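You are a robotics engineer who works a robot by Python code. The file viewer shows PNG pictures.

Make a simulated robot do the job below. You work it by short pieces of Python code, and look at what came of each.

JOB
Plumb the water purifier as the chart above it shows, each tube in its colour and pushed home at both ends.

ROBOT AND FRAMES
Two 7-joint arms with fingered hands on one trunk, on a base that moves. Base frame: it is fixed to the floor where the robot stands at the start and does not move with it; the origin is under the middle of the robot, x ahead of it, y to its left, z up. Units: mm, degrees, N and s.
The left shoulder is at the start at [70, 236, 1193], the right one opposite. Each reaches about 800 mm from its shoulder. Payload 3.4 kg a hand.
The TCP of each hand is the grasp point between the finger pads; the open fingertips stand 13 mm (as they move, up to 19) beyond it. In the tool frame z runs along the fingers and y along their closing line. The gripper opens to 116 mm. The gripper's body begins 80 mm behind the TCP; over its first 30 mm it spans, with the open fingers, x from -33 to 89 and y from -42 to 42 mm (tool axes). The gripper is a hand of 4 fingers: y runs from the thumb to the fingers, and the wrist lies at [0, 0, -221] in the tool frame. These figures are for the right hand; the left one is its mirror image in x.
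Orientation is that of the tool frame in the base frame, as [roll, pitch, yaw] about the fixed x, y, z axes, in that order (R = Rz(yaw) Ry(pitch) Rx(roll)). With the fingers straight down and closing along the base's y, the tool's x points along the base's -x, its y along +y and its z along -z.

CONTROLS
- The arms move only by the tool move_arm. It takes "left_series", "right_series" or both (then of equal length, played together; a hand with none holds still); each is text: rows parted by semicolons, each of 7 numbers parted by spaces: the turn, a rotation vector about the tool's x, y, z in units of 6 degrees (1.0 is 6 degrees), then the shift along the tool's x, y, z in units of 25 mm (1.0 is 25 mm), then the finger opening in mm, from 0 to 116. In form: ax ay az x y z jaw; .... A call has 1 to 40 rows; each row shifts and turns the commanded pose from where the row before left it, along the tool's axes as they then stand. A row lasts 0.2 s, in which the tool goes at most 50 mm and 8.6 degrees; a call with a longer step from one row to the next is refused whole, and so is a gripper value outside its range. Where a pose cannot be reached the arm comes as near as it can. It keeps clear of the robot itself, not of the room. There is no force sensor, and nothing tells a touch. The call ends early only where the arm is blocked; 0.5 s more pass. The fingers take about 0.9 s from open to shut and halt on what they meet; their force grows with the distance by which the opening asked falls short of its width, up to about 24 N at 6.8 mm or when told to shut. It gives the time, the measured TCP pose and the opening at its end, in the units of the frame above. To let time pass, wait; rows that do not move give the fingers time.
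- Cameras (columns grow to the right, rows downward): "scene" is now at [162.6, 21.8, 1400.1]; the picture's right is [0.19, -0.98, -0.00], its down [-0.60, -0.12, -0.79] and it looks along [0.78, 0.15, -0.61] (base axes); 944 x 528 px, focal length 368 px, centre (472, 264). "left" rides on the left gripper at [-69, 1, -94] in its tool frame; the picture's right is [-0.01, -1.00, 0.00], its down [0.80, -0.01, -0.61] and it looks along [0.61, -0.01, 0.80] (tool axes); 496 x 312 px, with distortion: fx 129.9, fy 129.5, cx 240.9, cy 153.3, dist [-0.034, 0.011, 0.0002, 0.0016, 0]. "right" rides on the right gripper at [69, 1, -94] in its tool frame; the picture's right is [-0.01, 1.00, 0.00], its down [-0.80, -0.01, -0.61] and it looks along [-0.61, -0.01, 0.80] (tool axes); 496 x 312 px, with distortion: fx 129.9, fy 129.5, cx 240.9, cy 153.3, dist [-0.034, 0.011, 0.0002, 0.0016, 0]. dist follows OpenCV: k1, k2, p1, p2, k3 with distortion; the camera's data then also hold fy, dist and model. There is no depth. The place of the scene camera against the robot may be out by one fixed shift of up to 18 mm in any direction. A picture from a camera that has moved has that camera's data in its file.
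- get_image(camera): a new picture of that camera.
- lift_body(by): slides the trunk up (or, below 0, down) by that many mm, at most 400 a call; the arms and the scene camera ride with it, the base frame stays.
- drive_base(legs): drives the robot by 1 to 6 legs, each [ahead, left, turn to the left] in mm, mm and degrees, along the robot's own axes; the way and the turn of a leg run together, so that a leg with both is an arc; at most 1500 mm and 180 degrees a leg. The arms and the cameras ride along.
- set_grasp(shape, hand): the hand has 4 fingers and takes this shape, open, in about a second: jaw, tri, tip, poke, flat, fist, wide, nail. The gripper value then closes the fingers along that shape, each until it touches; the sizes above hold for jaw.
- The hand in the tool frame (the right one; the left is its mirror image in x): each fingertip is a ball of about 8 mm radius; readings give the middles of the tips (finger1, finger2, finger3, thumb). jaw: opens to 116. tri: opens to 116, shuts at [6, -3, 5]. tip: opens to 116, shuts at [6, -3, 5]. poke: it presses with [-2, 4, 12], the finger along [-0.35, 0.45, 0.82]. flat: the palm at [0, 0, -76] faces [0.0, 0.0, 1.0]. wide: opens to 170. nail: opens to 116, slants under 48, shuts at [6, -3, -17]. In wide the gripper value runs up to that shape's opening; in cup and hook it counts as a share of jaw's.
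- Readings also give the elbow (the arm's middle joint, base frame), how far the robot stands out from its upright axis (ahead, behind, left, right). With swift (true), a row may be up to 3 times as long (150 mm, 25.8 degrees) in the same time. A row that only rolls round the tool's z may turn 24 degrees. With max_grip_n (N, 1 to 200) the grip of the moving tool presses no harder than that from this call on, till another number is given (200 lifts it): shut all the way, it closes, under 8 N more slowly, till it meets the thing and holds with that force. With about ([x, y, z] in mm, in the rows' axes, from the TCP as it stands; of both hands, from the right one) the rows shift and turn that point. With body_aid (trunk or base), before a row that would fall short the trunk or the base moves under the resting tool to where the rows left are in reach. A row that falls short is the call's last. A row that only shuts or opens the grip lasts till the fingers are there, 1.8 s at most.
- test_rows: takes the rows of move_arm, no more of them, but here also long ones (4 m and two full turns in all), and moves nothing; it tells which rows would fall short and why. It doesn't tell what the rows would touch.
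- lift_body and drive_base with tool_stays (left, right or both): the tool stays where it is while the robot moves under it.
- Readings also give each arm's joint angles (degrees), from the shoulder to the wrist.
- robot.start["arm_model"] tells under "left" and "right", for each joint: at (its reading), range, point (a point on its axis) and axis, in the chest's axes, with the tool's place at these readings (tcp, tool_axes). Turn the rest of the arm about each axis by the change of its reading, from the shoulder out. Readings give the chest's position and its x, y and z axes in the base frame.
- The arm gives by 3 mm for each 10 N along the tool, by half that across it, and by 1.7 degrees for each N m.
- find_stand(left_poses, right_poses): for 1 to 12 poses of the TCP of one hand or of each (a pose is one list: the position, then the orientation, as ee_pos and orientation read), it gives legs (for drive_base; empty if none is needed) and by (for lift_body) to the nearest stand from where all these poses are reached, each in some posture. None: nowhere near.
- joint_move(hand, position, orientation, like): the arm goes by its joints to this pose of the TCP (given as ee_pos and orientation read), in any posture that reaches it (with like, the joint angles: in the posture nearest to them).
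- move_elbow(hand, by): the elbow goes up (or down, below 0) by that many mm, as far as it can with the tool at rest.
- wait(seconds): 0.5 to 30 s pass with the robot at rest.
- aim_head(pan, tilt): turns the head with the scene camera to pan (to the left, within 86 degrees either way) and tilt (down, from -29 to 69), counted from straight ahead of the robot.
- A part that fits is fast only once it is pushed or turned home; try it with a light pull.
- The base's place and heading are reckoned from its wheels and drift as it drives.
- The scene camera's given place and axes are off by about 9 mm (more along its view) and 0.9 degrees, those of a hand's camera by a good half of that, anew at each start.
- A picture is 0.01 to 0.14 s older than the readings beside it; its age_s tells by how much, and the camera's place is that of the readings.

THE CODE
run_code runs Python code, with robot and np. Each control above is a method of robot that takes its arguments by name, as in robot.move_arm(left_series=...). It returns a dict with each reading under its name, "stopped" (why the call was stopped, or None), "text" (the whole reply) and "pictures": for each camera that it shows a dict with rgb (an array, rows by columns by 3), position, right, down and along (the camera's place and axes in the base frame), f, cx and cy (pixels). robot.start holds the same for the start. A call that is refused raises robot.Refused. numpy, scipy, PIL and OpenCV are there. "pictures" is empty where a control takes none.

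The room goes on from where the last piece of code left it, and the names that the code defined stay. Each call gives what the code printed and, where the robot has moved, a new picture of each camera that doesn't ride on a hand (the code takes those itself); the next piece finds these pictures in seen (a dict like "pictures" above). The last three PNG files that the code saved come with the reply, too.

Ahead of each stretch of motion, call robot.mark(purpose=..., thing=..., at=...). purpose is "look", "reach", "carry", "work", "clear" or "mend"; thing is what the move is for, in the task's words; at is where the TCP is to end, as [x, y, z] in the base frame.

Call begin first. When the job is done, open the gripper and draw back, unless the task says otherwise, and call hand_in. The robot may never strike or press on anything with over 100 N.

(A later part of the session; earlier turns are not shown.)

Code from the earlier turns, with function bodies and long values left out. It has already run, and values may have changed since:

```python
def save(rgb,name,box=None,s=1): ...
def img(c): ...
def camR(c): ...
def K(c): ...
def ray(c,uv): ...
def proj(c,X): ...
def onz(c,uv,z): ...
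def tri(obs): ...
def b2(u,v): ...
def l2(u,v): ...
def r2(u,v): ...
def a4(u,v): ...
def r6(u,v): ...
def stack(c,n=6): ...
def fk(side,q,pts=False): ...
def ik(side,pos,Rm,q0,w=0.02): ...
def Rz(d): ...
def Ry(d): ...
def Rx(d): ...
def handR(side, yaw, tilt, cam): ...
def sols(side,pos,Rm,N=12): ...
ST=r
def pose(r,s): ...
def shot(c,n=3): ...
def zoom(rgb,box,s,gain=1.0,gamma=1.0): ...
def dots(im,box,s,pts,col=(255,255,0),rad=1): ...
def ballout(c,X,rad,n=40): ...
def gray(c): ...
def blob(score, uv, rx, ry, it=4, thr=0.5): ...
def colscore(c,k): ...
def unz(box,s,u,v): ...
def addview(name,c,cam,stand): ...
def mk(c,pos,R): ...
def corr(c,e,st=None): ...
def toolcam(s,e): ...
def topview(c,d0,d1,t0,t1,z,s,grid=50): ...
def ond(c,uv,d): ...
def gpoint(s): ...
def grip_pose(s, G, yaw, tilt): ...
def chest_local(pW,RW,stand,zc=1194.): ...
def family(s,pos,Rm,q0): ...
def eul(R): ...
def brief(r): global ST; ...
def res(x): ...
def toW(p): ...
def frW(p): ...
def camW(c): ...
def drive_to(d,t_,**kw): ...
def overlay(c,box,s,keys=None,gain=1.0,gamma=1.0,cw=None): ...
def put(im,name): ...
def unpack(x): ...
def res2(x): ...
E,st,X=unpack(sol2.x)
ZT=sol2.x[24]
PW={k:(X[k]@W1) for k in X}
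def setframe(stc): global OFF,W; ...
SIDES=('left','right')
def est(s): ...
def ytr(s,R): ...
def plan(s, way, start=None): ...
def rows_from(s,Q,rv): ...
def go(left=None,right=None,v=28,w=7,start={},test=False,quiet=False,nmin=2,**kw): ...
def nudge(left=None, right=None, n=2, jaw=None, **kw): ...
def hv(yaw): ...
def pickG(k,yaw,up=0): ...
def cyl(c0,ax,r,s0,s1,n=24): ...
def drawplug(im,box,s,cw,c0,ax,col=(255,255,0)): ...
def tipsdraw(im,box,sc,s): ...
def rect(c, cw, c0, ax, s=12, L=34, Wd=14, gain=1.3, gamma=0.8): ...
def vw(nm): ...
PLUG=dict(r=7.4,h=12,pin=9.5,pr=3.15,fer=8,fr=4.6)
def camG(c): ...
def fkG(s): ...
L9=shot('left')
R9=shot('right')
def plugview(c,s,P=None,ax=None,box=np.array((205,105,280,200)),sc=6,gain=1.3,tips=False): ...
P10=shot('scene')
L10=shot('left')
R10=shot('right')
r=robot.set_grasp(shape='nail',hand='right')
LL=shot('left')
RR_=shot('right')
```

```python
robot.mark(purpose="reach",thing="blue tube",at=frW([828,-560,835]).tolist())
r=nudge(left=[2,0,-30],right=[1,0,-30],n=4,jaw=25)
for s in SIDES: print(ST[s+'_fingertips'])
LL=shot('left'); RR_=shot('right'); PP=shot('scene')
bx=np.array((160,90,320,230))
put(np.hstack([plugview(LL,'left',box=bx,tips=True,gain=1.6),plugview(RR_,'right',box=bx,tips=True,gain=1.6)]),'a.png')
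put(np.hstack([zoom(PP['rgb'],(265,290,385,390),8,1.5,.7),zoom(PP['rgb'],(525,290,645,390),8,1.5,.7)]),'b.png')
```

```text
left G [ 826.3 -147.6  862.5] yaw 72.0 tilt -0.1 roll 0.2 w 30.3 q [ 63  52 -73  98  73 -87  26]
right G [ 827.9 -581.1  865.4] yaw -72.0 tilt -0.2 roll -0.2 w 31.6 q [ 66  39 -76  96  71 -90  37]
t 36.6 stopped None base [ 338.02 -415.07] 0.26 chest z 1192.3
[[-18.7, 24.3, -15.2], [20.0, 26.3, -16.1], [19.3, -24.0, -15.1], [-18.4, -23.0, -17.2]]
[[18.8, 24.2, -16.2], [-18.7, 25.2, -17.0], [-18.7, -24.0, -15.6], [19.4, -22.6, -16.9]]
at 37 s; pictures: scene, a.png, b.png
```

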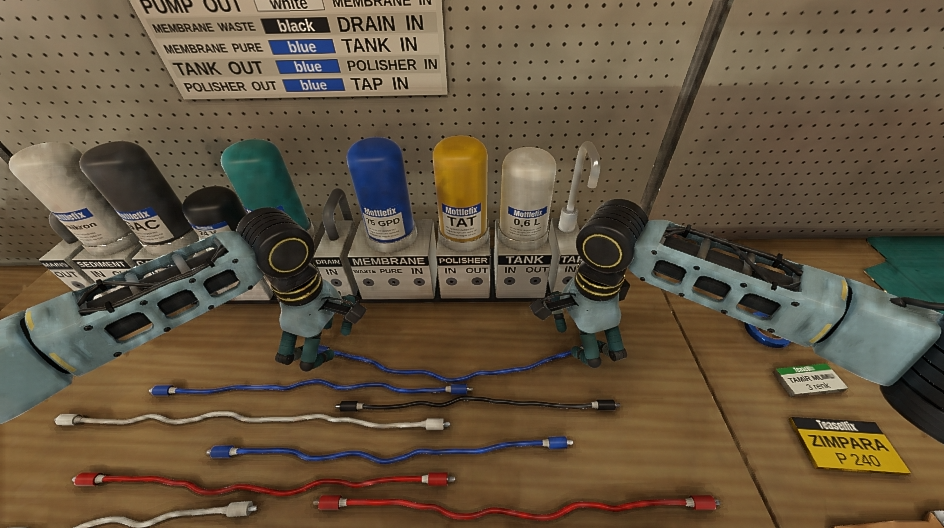

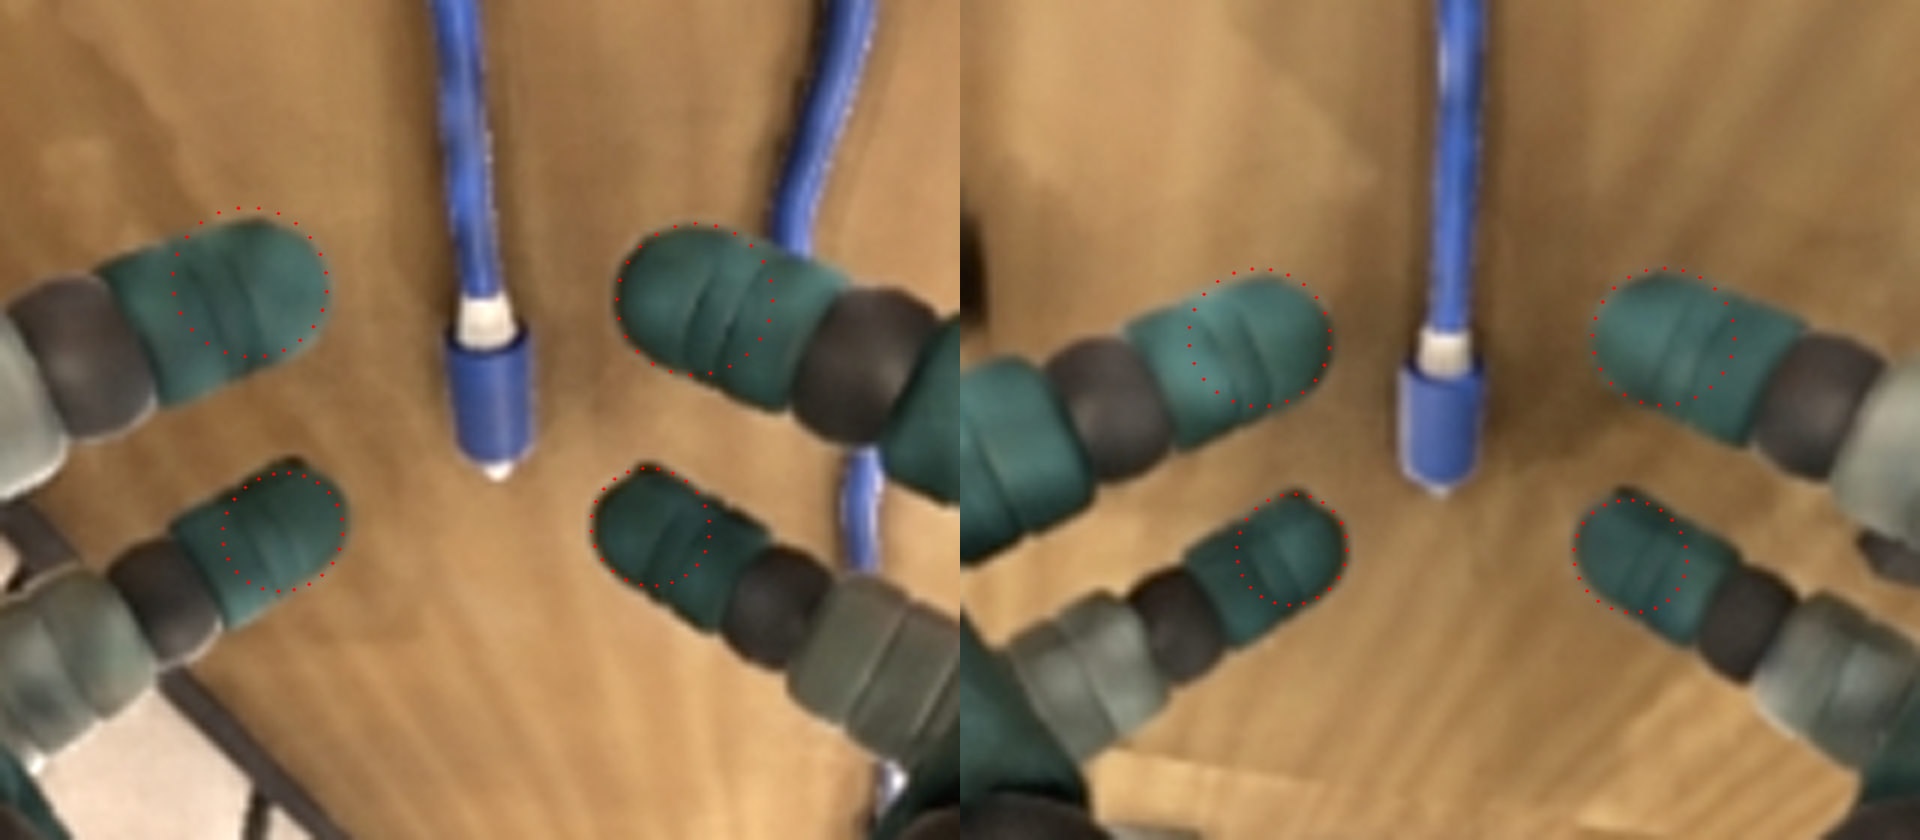

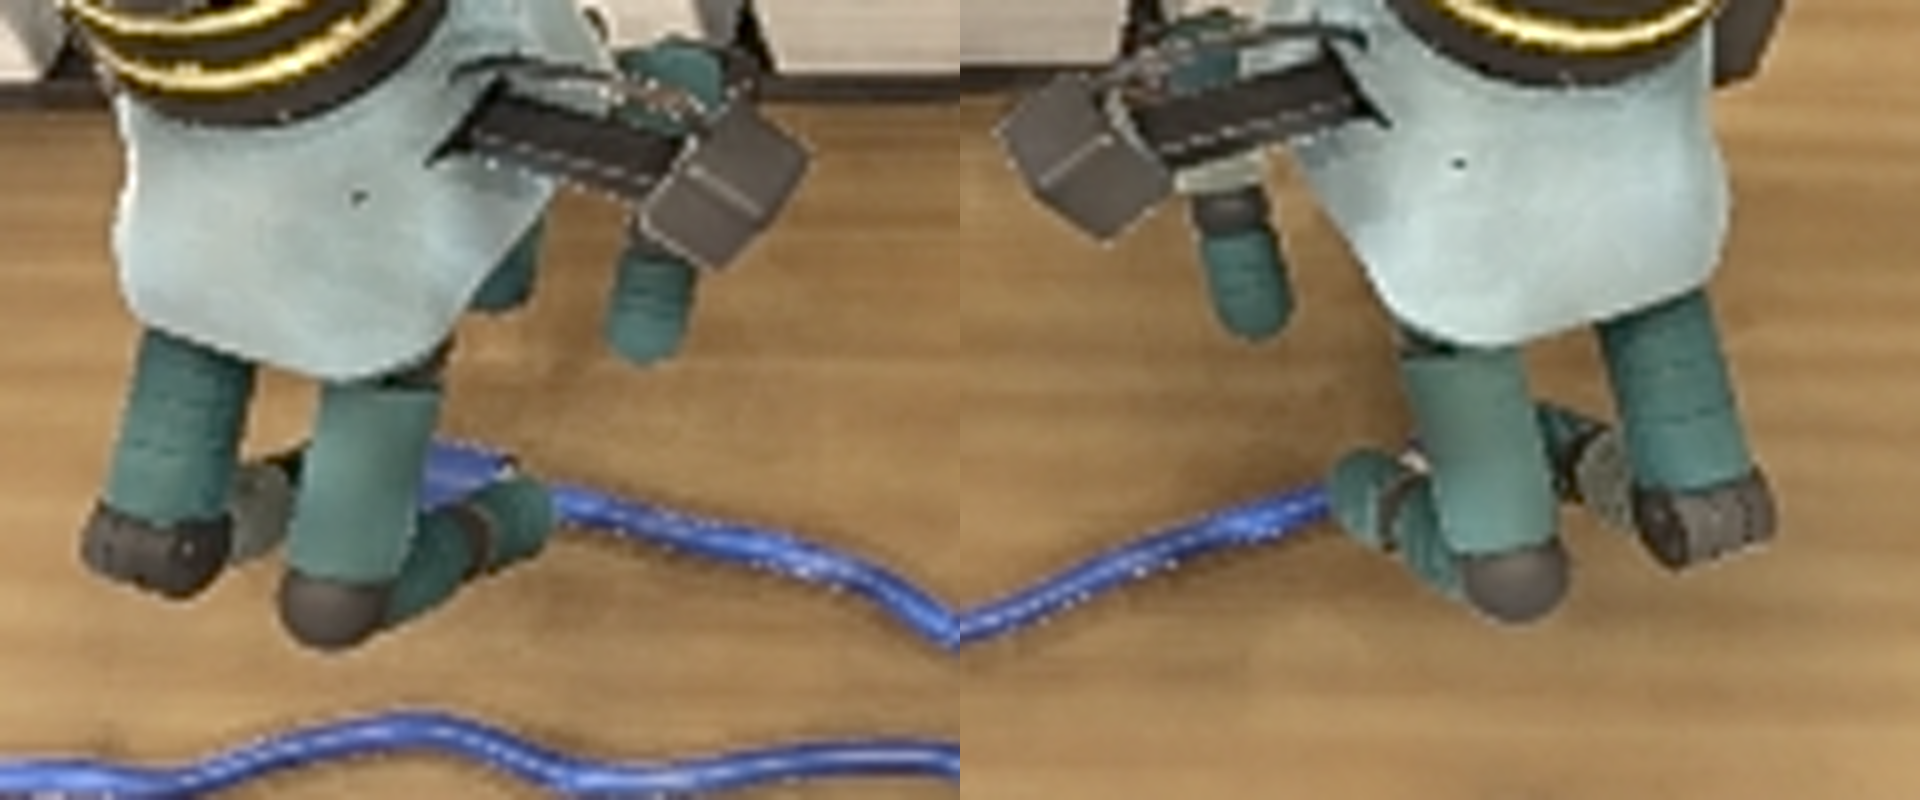

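```python
from scipy.optimize import minimize
from scipy.ndimage import map_coordinates
def gpoint(s): return np.array([-19. if s=='right' else 19.,0,-16.6])
def fwd(s): return np.array([-1. if s=='right' else 1.,0,0])
def plug_contours(cam,c0,ax,held=False):
    v=cam['position']-c0; up=v-ax*(v@ax); dist=np.linalg.norm(up); up/=dist; sd=np.cross(ax,up)
    r_,h=PLUG['r'],PLUG['h']; G=[]
    def circ(s_,rad,ang): return c0+np.outer(s_*np.ones(len(ang)),ax)+rad*(np.outer(np.cos(ang),up)+np.outer(np.sin(ang),sd))
    a0=np.arccos(r_/dist)
    for sg in (1,-1):
        for lo,hi in (((4,11),) if held else ((-10,-1),(1,10))):
            G.append(('side',np.vstack([circ(s_,r_,np.array([sg*a0])) for s_ in np.linspace(lo,hi,6)])))
        G.append(('front',circ(h,r_,sg*np.radians(np.linspace(18,65,6)))))
        G.append(('fside',np.vstack([circ(s_,4.65-(-s_-h)*.11,np.array([sg*1.53])) for s_ in np.linspace(-h-1,-h-6.5,5)])))
    G.append(('front',circ(h,r_,np.radians(np.linspace(-18,18,5)))))
    G.append(('fbase',circ(-h,4.7,np.radians(np.linspace(-55,55,8)))))
    G.append(('frear',circ(-h-8,3.2,np.radians(np.linspace(-50,50,6)))))
    return G
def plug_score(a,cam,c0,ax,held=False,off=.8,det=False):
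    G=plug_contours(cam,c0,ax,held); uv=proj(cam,np.vstack([g[1] for g in G])); i=0; PA=[];PB=[]
    for nm,g in G:
        q=uv[i:i+len(g)]; i+=len(g); tg=np.gradient(q,axis=0); nr=np.stack([-tg[:,1],tg[:,0]],1); nr/=np.linalg.norm(nr,axis=1)[:,None]
        PA.append(q+off*nr); PB.append(q-off*nr)
    Q=np.vstack(PA+PB); val=np.stack([map_coordinates(a[k],[Q[:,1],Q[:,0]],order=3,prefilter=False,mode='nearest') for k in range(3)],1)
    D=val[:len(uv)]-val[len(uv):]; i=0; sc=[]
    for nm,g in G: sc.append(np.linalg.norm(D[i:i+len(g)].mean(0))); i+=len(g)
    return sc if det else np.sum(np.array(sc)**.75)
def prep(c):
    a=c['rgb'].astype(np.float64); a=255*(a/255)**.8
    Y=a.mean(2); return [Y*.8,(a[...,0]-a[...,2])*1.0,(a[...,0]+a[...,2]-2*a[...,1])*.6]
def fit_table(c,zrel,guess=(0,0,0),rng_=(9,7)):
    # plug on the bench, relative to the front pair's middle: (along, left, yaw); zrel: its axis over that point
    s=c['name']; cam=toolcam(s,E[s]); a=prep(c); R=est(s)[1]; y0=ytr(s,R)[0]
    def mkp(x): return gpoint(s)+R.T@(Rz(y0)@[x[0],x[1],zrel]),R.T@hv(y0+x[2])
    cand=sorted([(-plug_score(a,cam,*mkp(x),off=1.2),x) for x in [(guess[0]+i,guess[1]+j,guess[2]) for i in np.arange(-rng_[0],rng_[0]+.1,1.5) for j in np.arange(-rng_[1],rng_[1]+.1,1.4)]])[:3]
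    best=min([minimize(lambda x:-plug_score(a,cam,*mkp(x)),x,method='Nelder-Mead',options=dict(initial_simplex=np.array(x)+np.vstack([np.zeros(3),np.diag([1,.7,3])]),xatol=.03,fatol=.02)) for _,x in cand],key=lambda m:m.fun)
    return best.x,mkp(best.x),-best.fun
def avgG(c):
    s=c['name']; return (est(s)[0]+camG(c)+fkG(s)-[0,0,1.0])/3
def showfit(c,P,ax,box=np.array((205,115,280,210)),sc=9,gain=1.5):
    s=c['name']; im=zoom(c['rgb'],box,sc,gain,.8); cam=toolcam(s,E[s])
    for nm,g in plug_contours(cam,P,ax): dots(im,box,sc,proj(cam,g),(255,255,0),1)
    dots(im,box,sc,proj(cam,P+ax*21.5),(0,255,0),2); return im
import time
ims=[];FT={}
for c in (LL,RR_):
    s=c['name']; G=avgG(c); t0=time.time(); x,(P,ax),scv=fit_table(c,ZT-G[2],(4,0,0)); FT[s]=x; print(s,G,x,scv,time.time()-t0); ims.append(showfit(c,P,ax))
put(np.hstack(ims),'a.png')
```

```text
left [ 825.23 -148.01  884.55] [2.52 2.27 4.94] 194.1926017430905 0.6985306739807129
right [ 826.52 -581.2   887.77] [ 4.41 -2.98 -3.82] 179.98446696956495 0.7439589500427246
at 37 s; pictures: a.png
```

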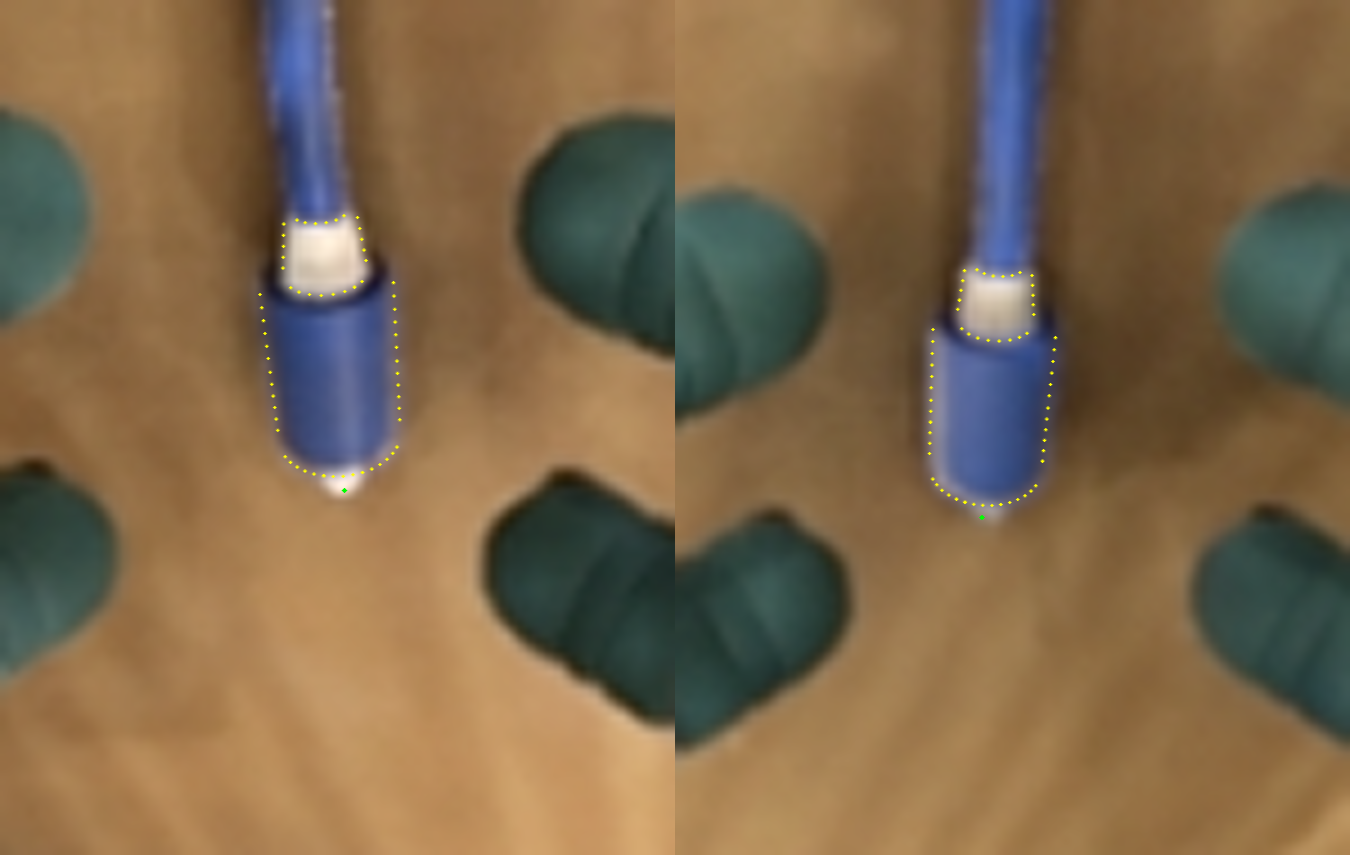

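```python
def descend(cs,FT,zgo=848.5,jaw=22,back=4.5,dz={},extra={}):
    way={};start={}
    for c in cs:
        s=c['name']; G=avgG(c); R=est(s)[1]; y0=ytr(s,R)[0]; x=FT[s]; yaw=y0+x[2]
        Pc=G+Rz(y0)@[x[0],x[1],0]; T=Pc-back*hv(yaw)+np.array(extra.get(s,[0,0,0])); T[2]=zgo+dz.get(s,0)
        start[s]=(G,R); mid=T.copy(); mid[2]=T[2]+0.5*(G[2]-T[2]); way[s]=[(mid,yaw,0,jaw),(T,yaw,0,jaw)]
    return go(**way,start=start,v=12)
r=descend((LL,RR_),FT)
LL=shot('left'); RR_=shot('right')
ims=[]
for c in (LL,RR_):
    s=c['name']; G=avgG(c); x,(P,ax),scv=fit_table(c,ZT-G[2],(4,0,0),(5,3)); FT[s]=x; print(s,G,x,scv,ST[s+'_fingertips']); ims.append(showfit(c,P,ax,box=np.array((190,115,295,225))))
put(np.hstack(ims),'a.png')
```

```text
left G [ 825.1 -149.6  850.3] yaw 76.9 tilt -0.1 roll 0.1 w 21.8 q [ 59  50 -74  95  70 -83  30]
right G [ 823.2 -582.6  849.4] yaw -75.7 tilt -0.1 roll -0.0 w 21.3 q [ 62  38 -78  94  68 -86  40]
t 38.2 stopped None base [ 338.02 -415.07] 0.26 chest z 1192.3
left [ 823.63 -149.43  849.71] [4.1  1.02 0.31] 151.06641601590476 [[-18.9, 18.4, -17.9], [20.0, 19.1, -17.1], [18.2, -18.5, -18.1], [-19.6, -20.3, -16.7]]
right [ 822.55 -582.62  849.62] [3.39 1.54 1.38] 132.50835540150243 [[19.2, 18.9, -17.5], [-19.4, 19.0, -16.3], [-18.9, -19.2, -17.3], [19.9, -19.5, -17.3]]
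at 38 s; pictures: scene, a.png
```

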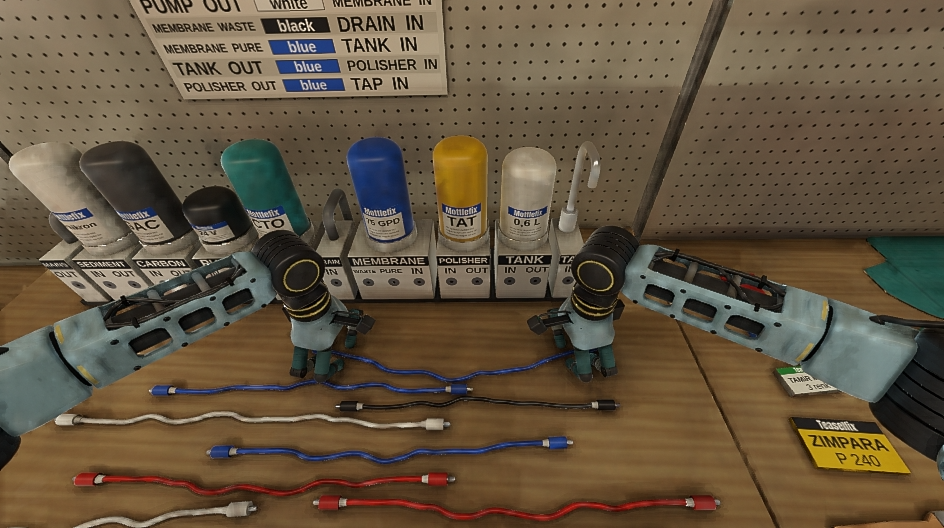

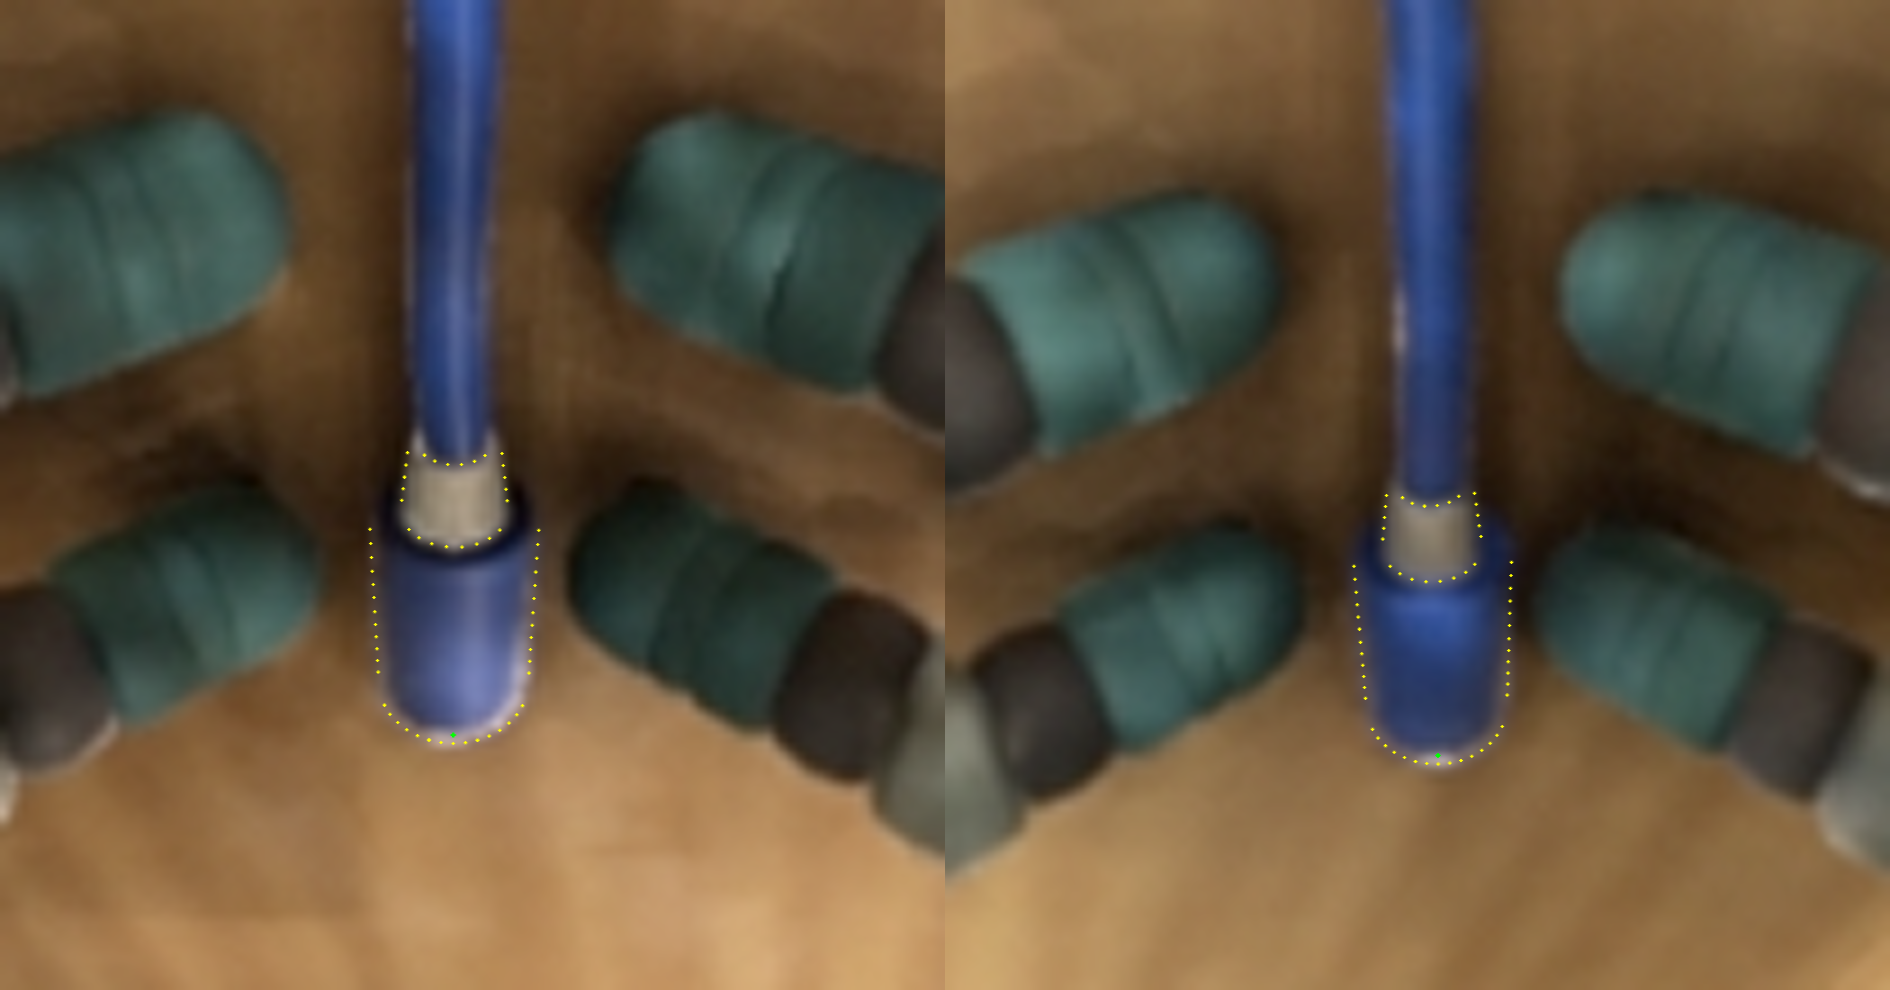

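```python
FT0=dict(FT); G0={c['name']:avgG(c) for c in (LL,RR_)}; Lp,Rp=LL,RR_
r=nudge(left=Rz(77)@[0,1,-3],right=Rz(-76)@[-.5,1.4,-3],n=1)
LL=shot('left'); RR_=shot('right')
ims=[]
for c in (LL,RR_):
    s=c['name']; G=avgG(c); x,(P,ax),scv=fit_table(c,ZT-G0[s][2],(4,0,0),(5,3)); FT[s]=x; print(s,G,G-G0[s],x,scv,ST[s+'_fingertips']); ims.append(showfit(c,P,ax,box=np.array((190,115,295,225))))
put(np.hstack(ims),'a.png')
```

```text
left G [ 823.4 -149.5  848.7] yaw 76.9 tilt -0.1 roll 0.2 w 22.1 q [ 59  50 -74  95  70 -83  30]
right G [ 824.8 -581.9  848.3] yaw -75.7 tilt -0.2 roll 0.1 w 22.1 q [ 62  38 -78  93  68 -85  40]
t 38.9 stopped None base [ 338.02 -415.07] 0.26 chest z 1193.0
left [ 822.77 -149.69  848.21] [-0.86 -0.26 -1.5 ] [ 6.73 -0.06  0.14] 149.70079195834816 [[-18.9, 18.4, -17.9], [20.0, 19.1, -17.1], [18.2, -18.5, -18.1], [-19.3, -19.3, -18.0]]
right [ 824.16 -581.99  848.64] [ 1.62  0.62 -0.99] [5.   1.   2.05] 142.57921812323605 [[19.4, 19.2, -17.8], [-19.4, 18.5, -17.3], [-19.3, -19.3, -18.0], [18.8, -19.1, -18.3]]
at 39 s; pictures: scene, a.png
```

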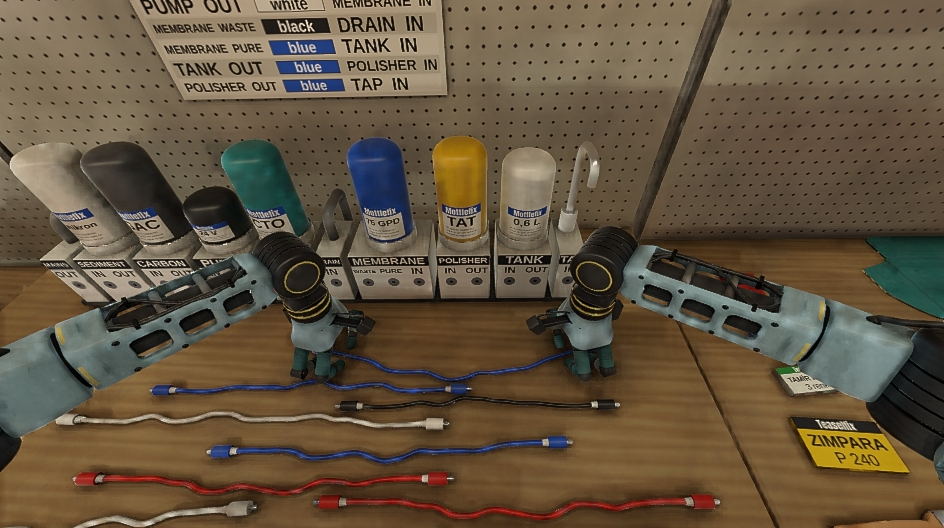

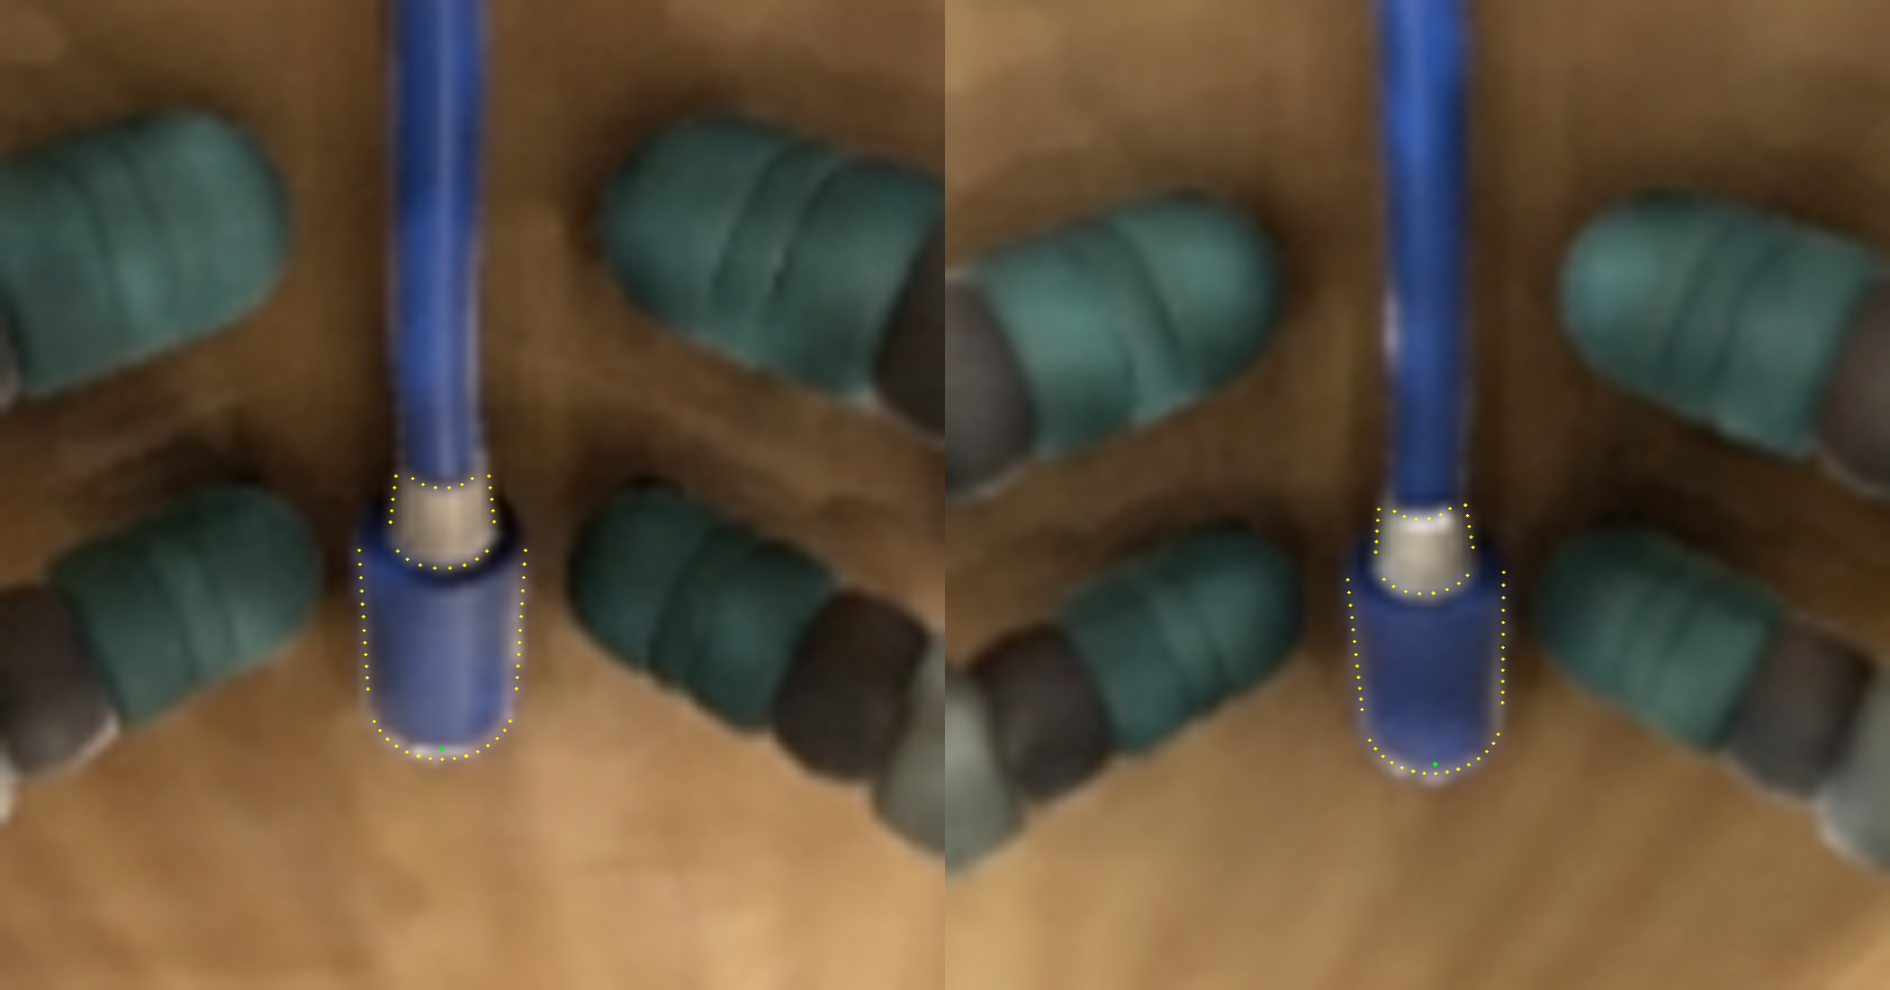

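```python
L11,R11=LL,RR_
r=nudge(left=[0,0,0],right=[0,0,0],n=1,jaw=0,max_grip_n=5)
L12=shot('left'); R12=shot('right')
for s in SIDES: print(ST[s+'_fingertips'])
robot.mark(purpose="carry",thing="blue tube",at=frW(PW[17]-[35,0,17]).tolist())
r=nudge(left=[0,0,32],right=[0,0,32],n=4)
LL=shot('left'); RR_=shot('right')
for s in SIDES: print(ST[s+'_fingertips'])
bx=np.array((205,115,280,215))
put(np.vstack([np.hstack([plugview(c,s,box=bx,sc=7,gain=1.6) for c in cs]) for s,cs in (('left',(L11,L12,LL)),('right',(R11,R12,RR_)))]),'a.png')
```

```text
left G [ 823.1 -149.4  848.6] yaw 76.9 tilt 0.0 roll 0.2 w 7.2 q [ 59  50 -74  95  70 -83  30]
right G [ 826.7 -581.1  848.5] yaw -75.7 tilt -0.1 roll 0.1 w 6.2 q [ 62  38 -78  93  68 -85  40]
t 39.8 stopped None base [ 338.02 -415.07] 0.26 chest z 1192.8
[[-19.0, 10.6, -18.0], [18.7, 14.3, -17.3], [18.8, -14.6, -17.4], [-19.5, -9.9, -17.7]]
[[19.4, 11.2, -17.4], [-19.5, 13.5, -17.2], [-19.5, -14.5, -17.7], [18.9, -9.5, -17.2]]
left G [ 823.5 -148.6  877.9] yaw 76.9 tilt -0.1 roll 0.2 w 4.3 q [ 61  52 -72  98  72 -87  31]
right G [ 824.4 -580.   878.4] yaw -75.7 tilt -0.1 roll -0.0 w 3.5 q [ 64  38 -76  95  70 -89  40]
t 41.3 stopped None base [ 338.02 -415.07] 0.26 chest z 1193.1
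[[-18.9, 9.2, -17.3], [18.4, 13.7, -18.1], [19.5, -13.0, -17.9], [-18.0, -7.9, -17.3]]
[[19.1, 8.6, -16.2], [-19.3, 12.7, -18.6], [-19.2, -13.1, -17.0], [19.3, -8.3, -17.5]]
at 41 s; pictures: scene, a.png
```

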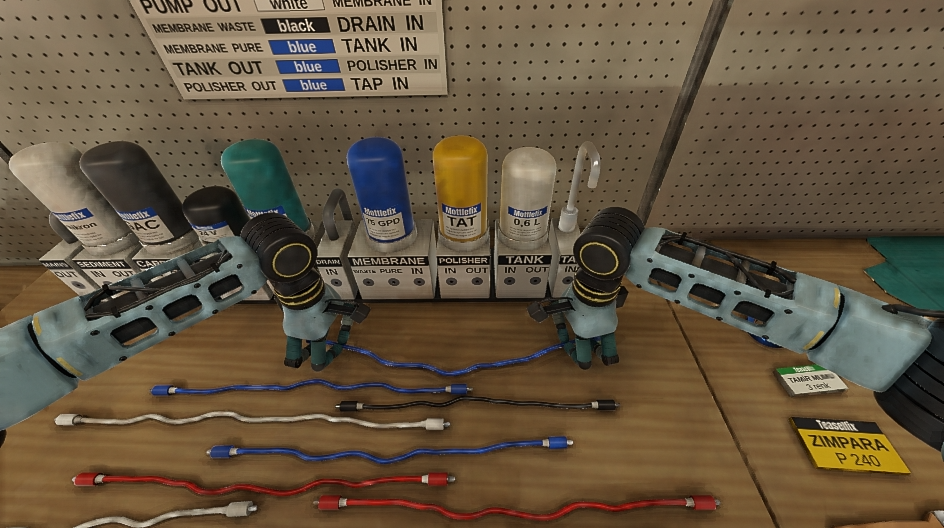

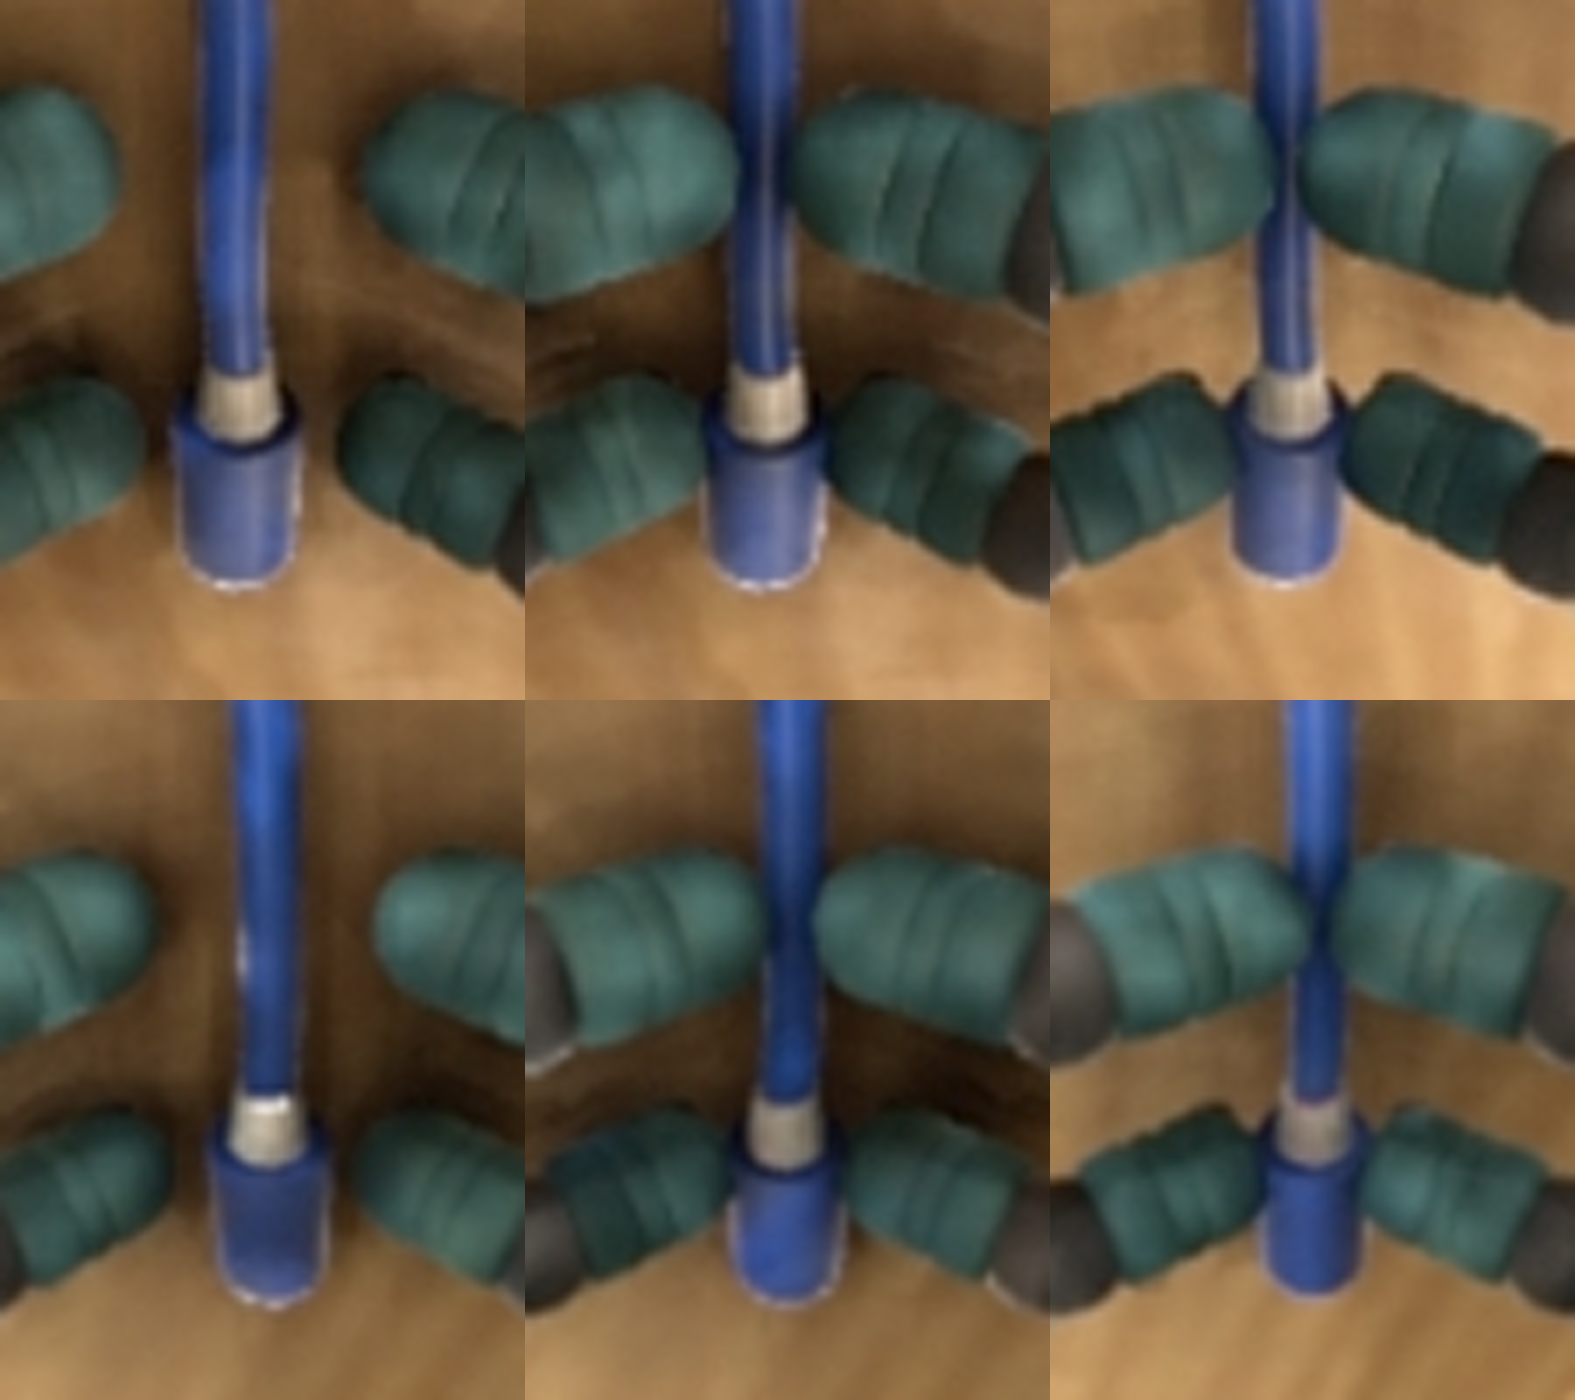

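```python
IT=1.5
def preG(i,gap=9,dz=2.5): return PW[i]+[-28-gap,0,dz]
r=go(left=[((832,-215,935),52,1,0),((850,-320,945),15,IT,0),((872,-362,915),0,IT,0)],
     right=[((832,-580,935),-52,1,0),((860,-570,935),-15,IT,0),(preG(17),0,IT,0)],v=26,w=6.5)
LL=shot('left'); RR_=shot('right')
for s in SIDES: print(ST[s+'_fingertips'])
put(np.hstack([overlay(LL,(100,60,400,260),3.1,range(18),1.3),overlay(RR_,(100,60,400,260),3.1,range(18),1.3)]),'a.png')
put(np.hstack([plugview(LL,'left',box=bx,sc=11,gain=1.4),plugview(RR_,'right',box=bx,sc=11,gain=1.4)]),'b.png')
```

```text
left G [ 871.8 -362.8  917.8] yaw 0.1 tilt 1.4 roll 0.0 w 4.3 q [ 73  19 -80  80  72 -90 -30]
right G [ 895.6 -564.7  899.8] yaw -0.4 tilt 1.6 roll -0.1 w 3.4 q [ 72  33 -80  82  73 -87 -42]
t 45.6 stopped None base [ 338.02 -415.07] 0.26 chest z 1195.2
[[-18.9, 9.2, -17.3], [18.4, 13.7, -18.1], [19.5, -13.0, -17.9], [-18.0, -7.9, -17.3]]
[[19.1, 8.6, -16.2], [-19.3, 12.7, -18.6], [-19.2, -13.1, -17.0], [19.3, -8.3, -17.5]]
at 46 s; pictures: scene, a.png, b.png
```

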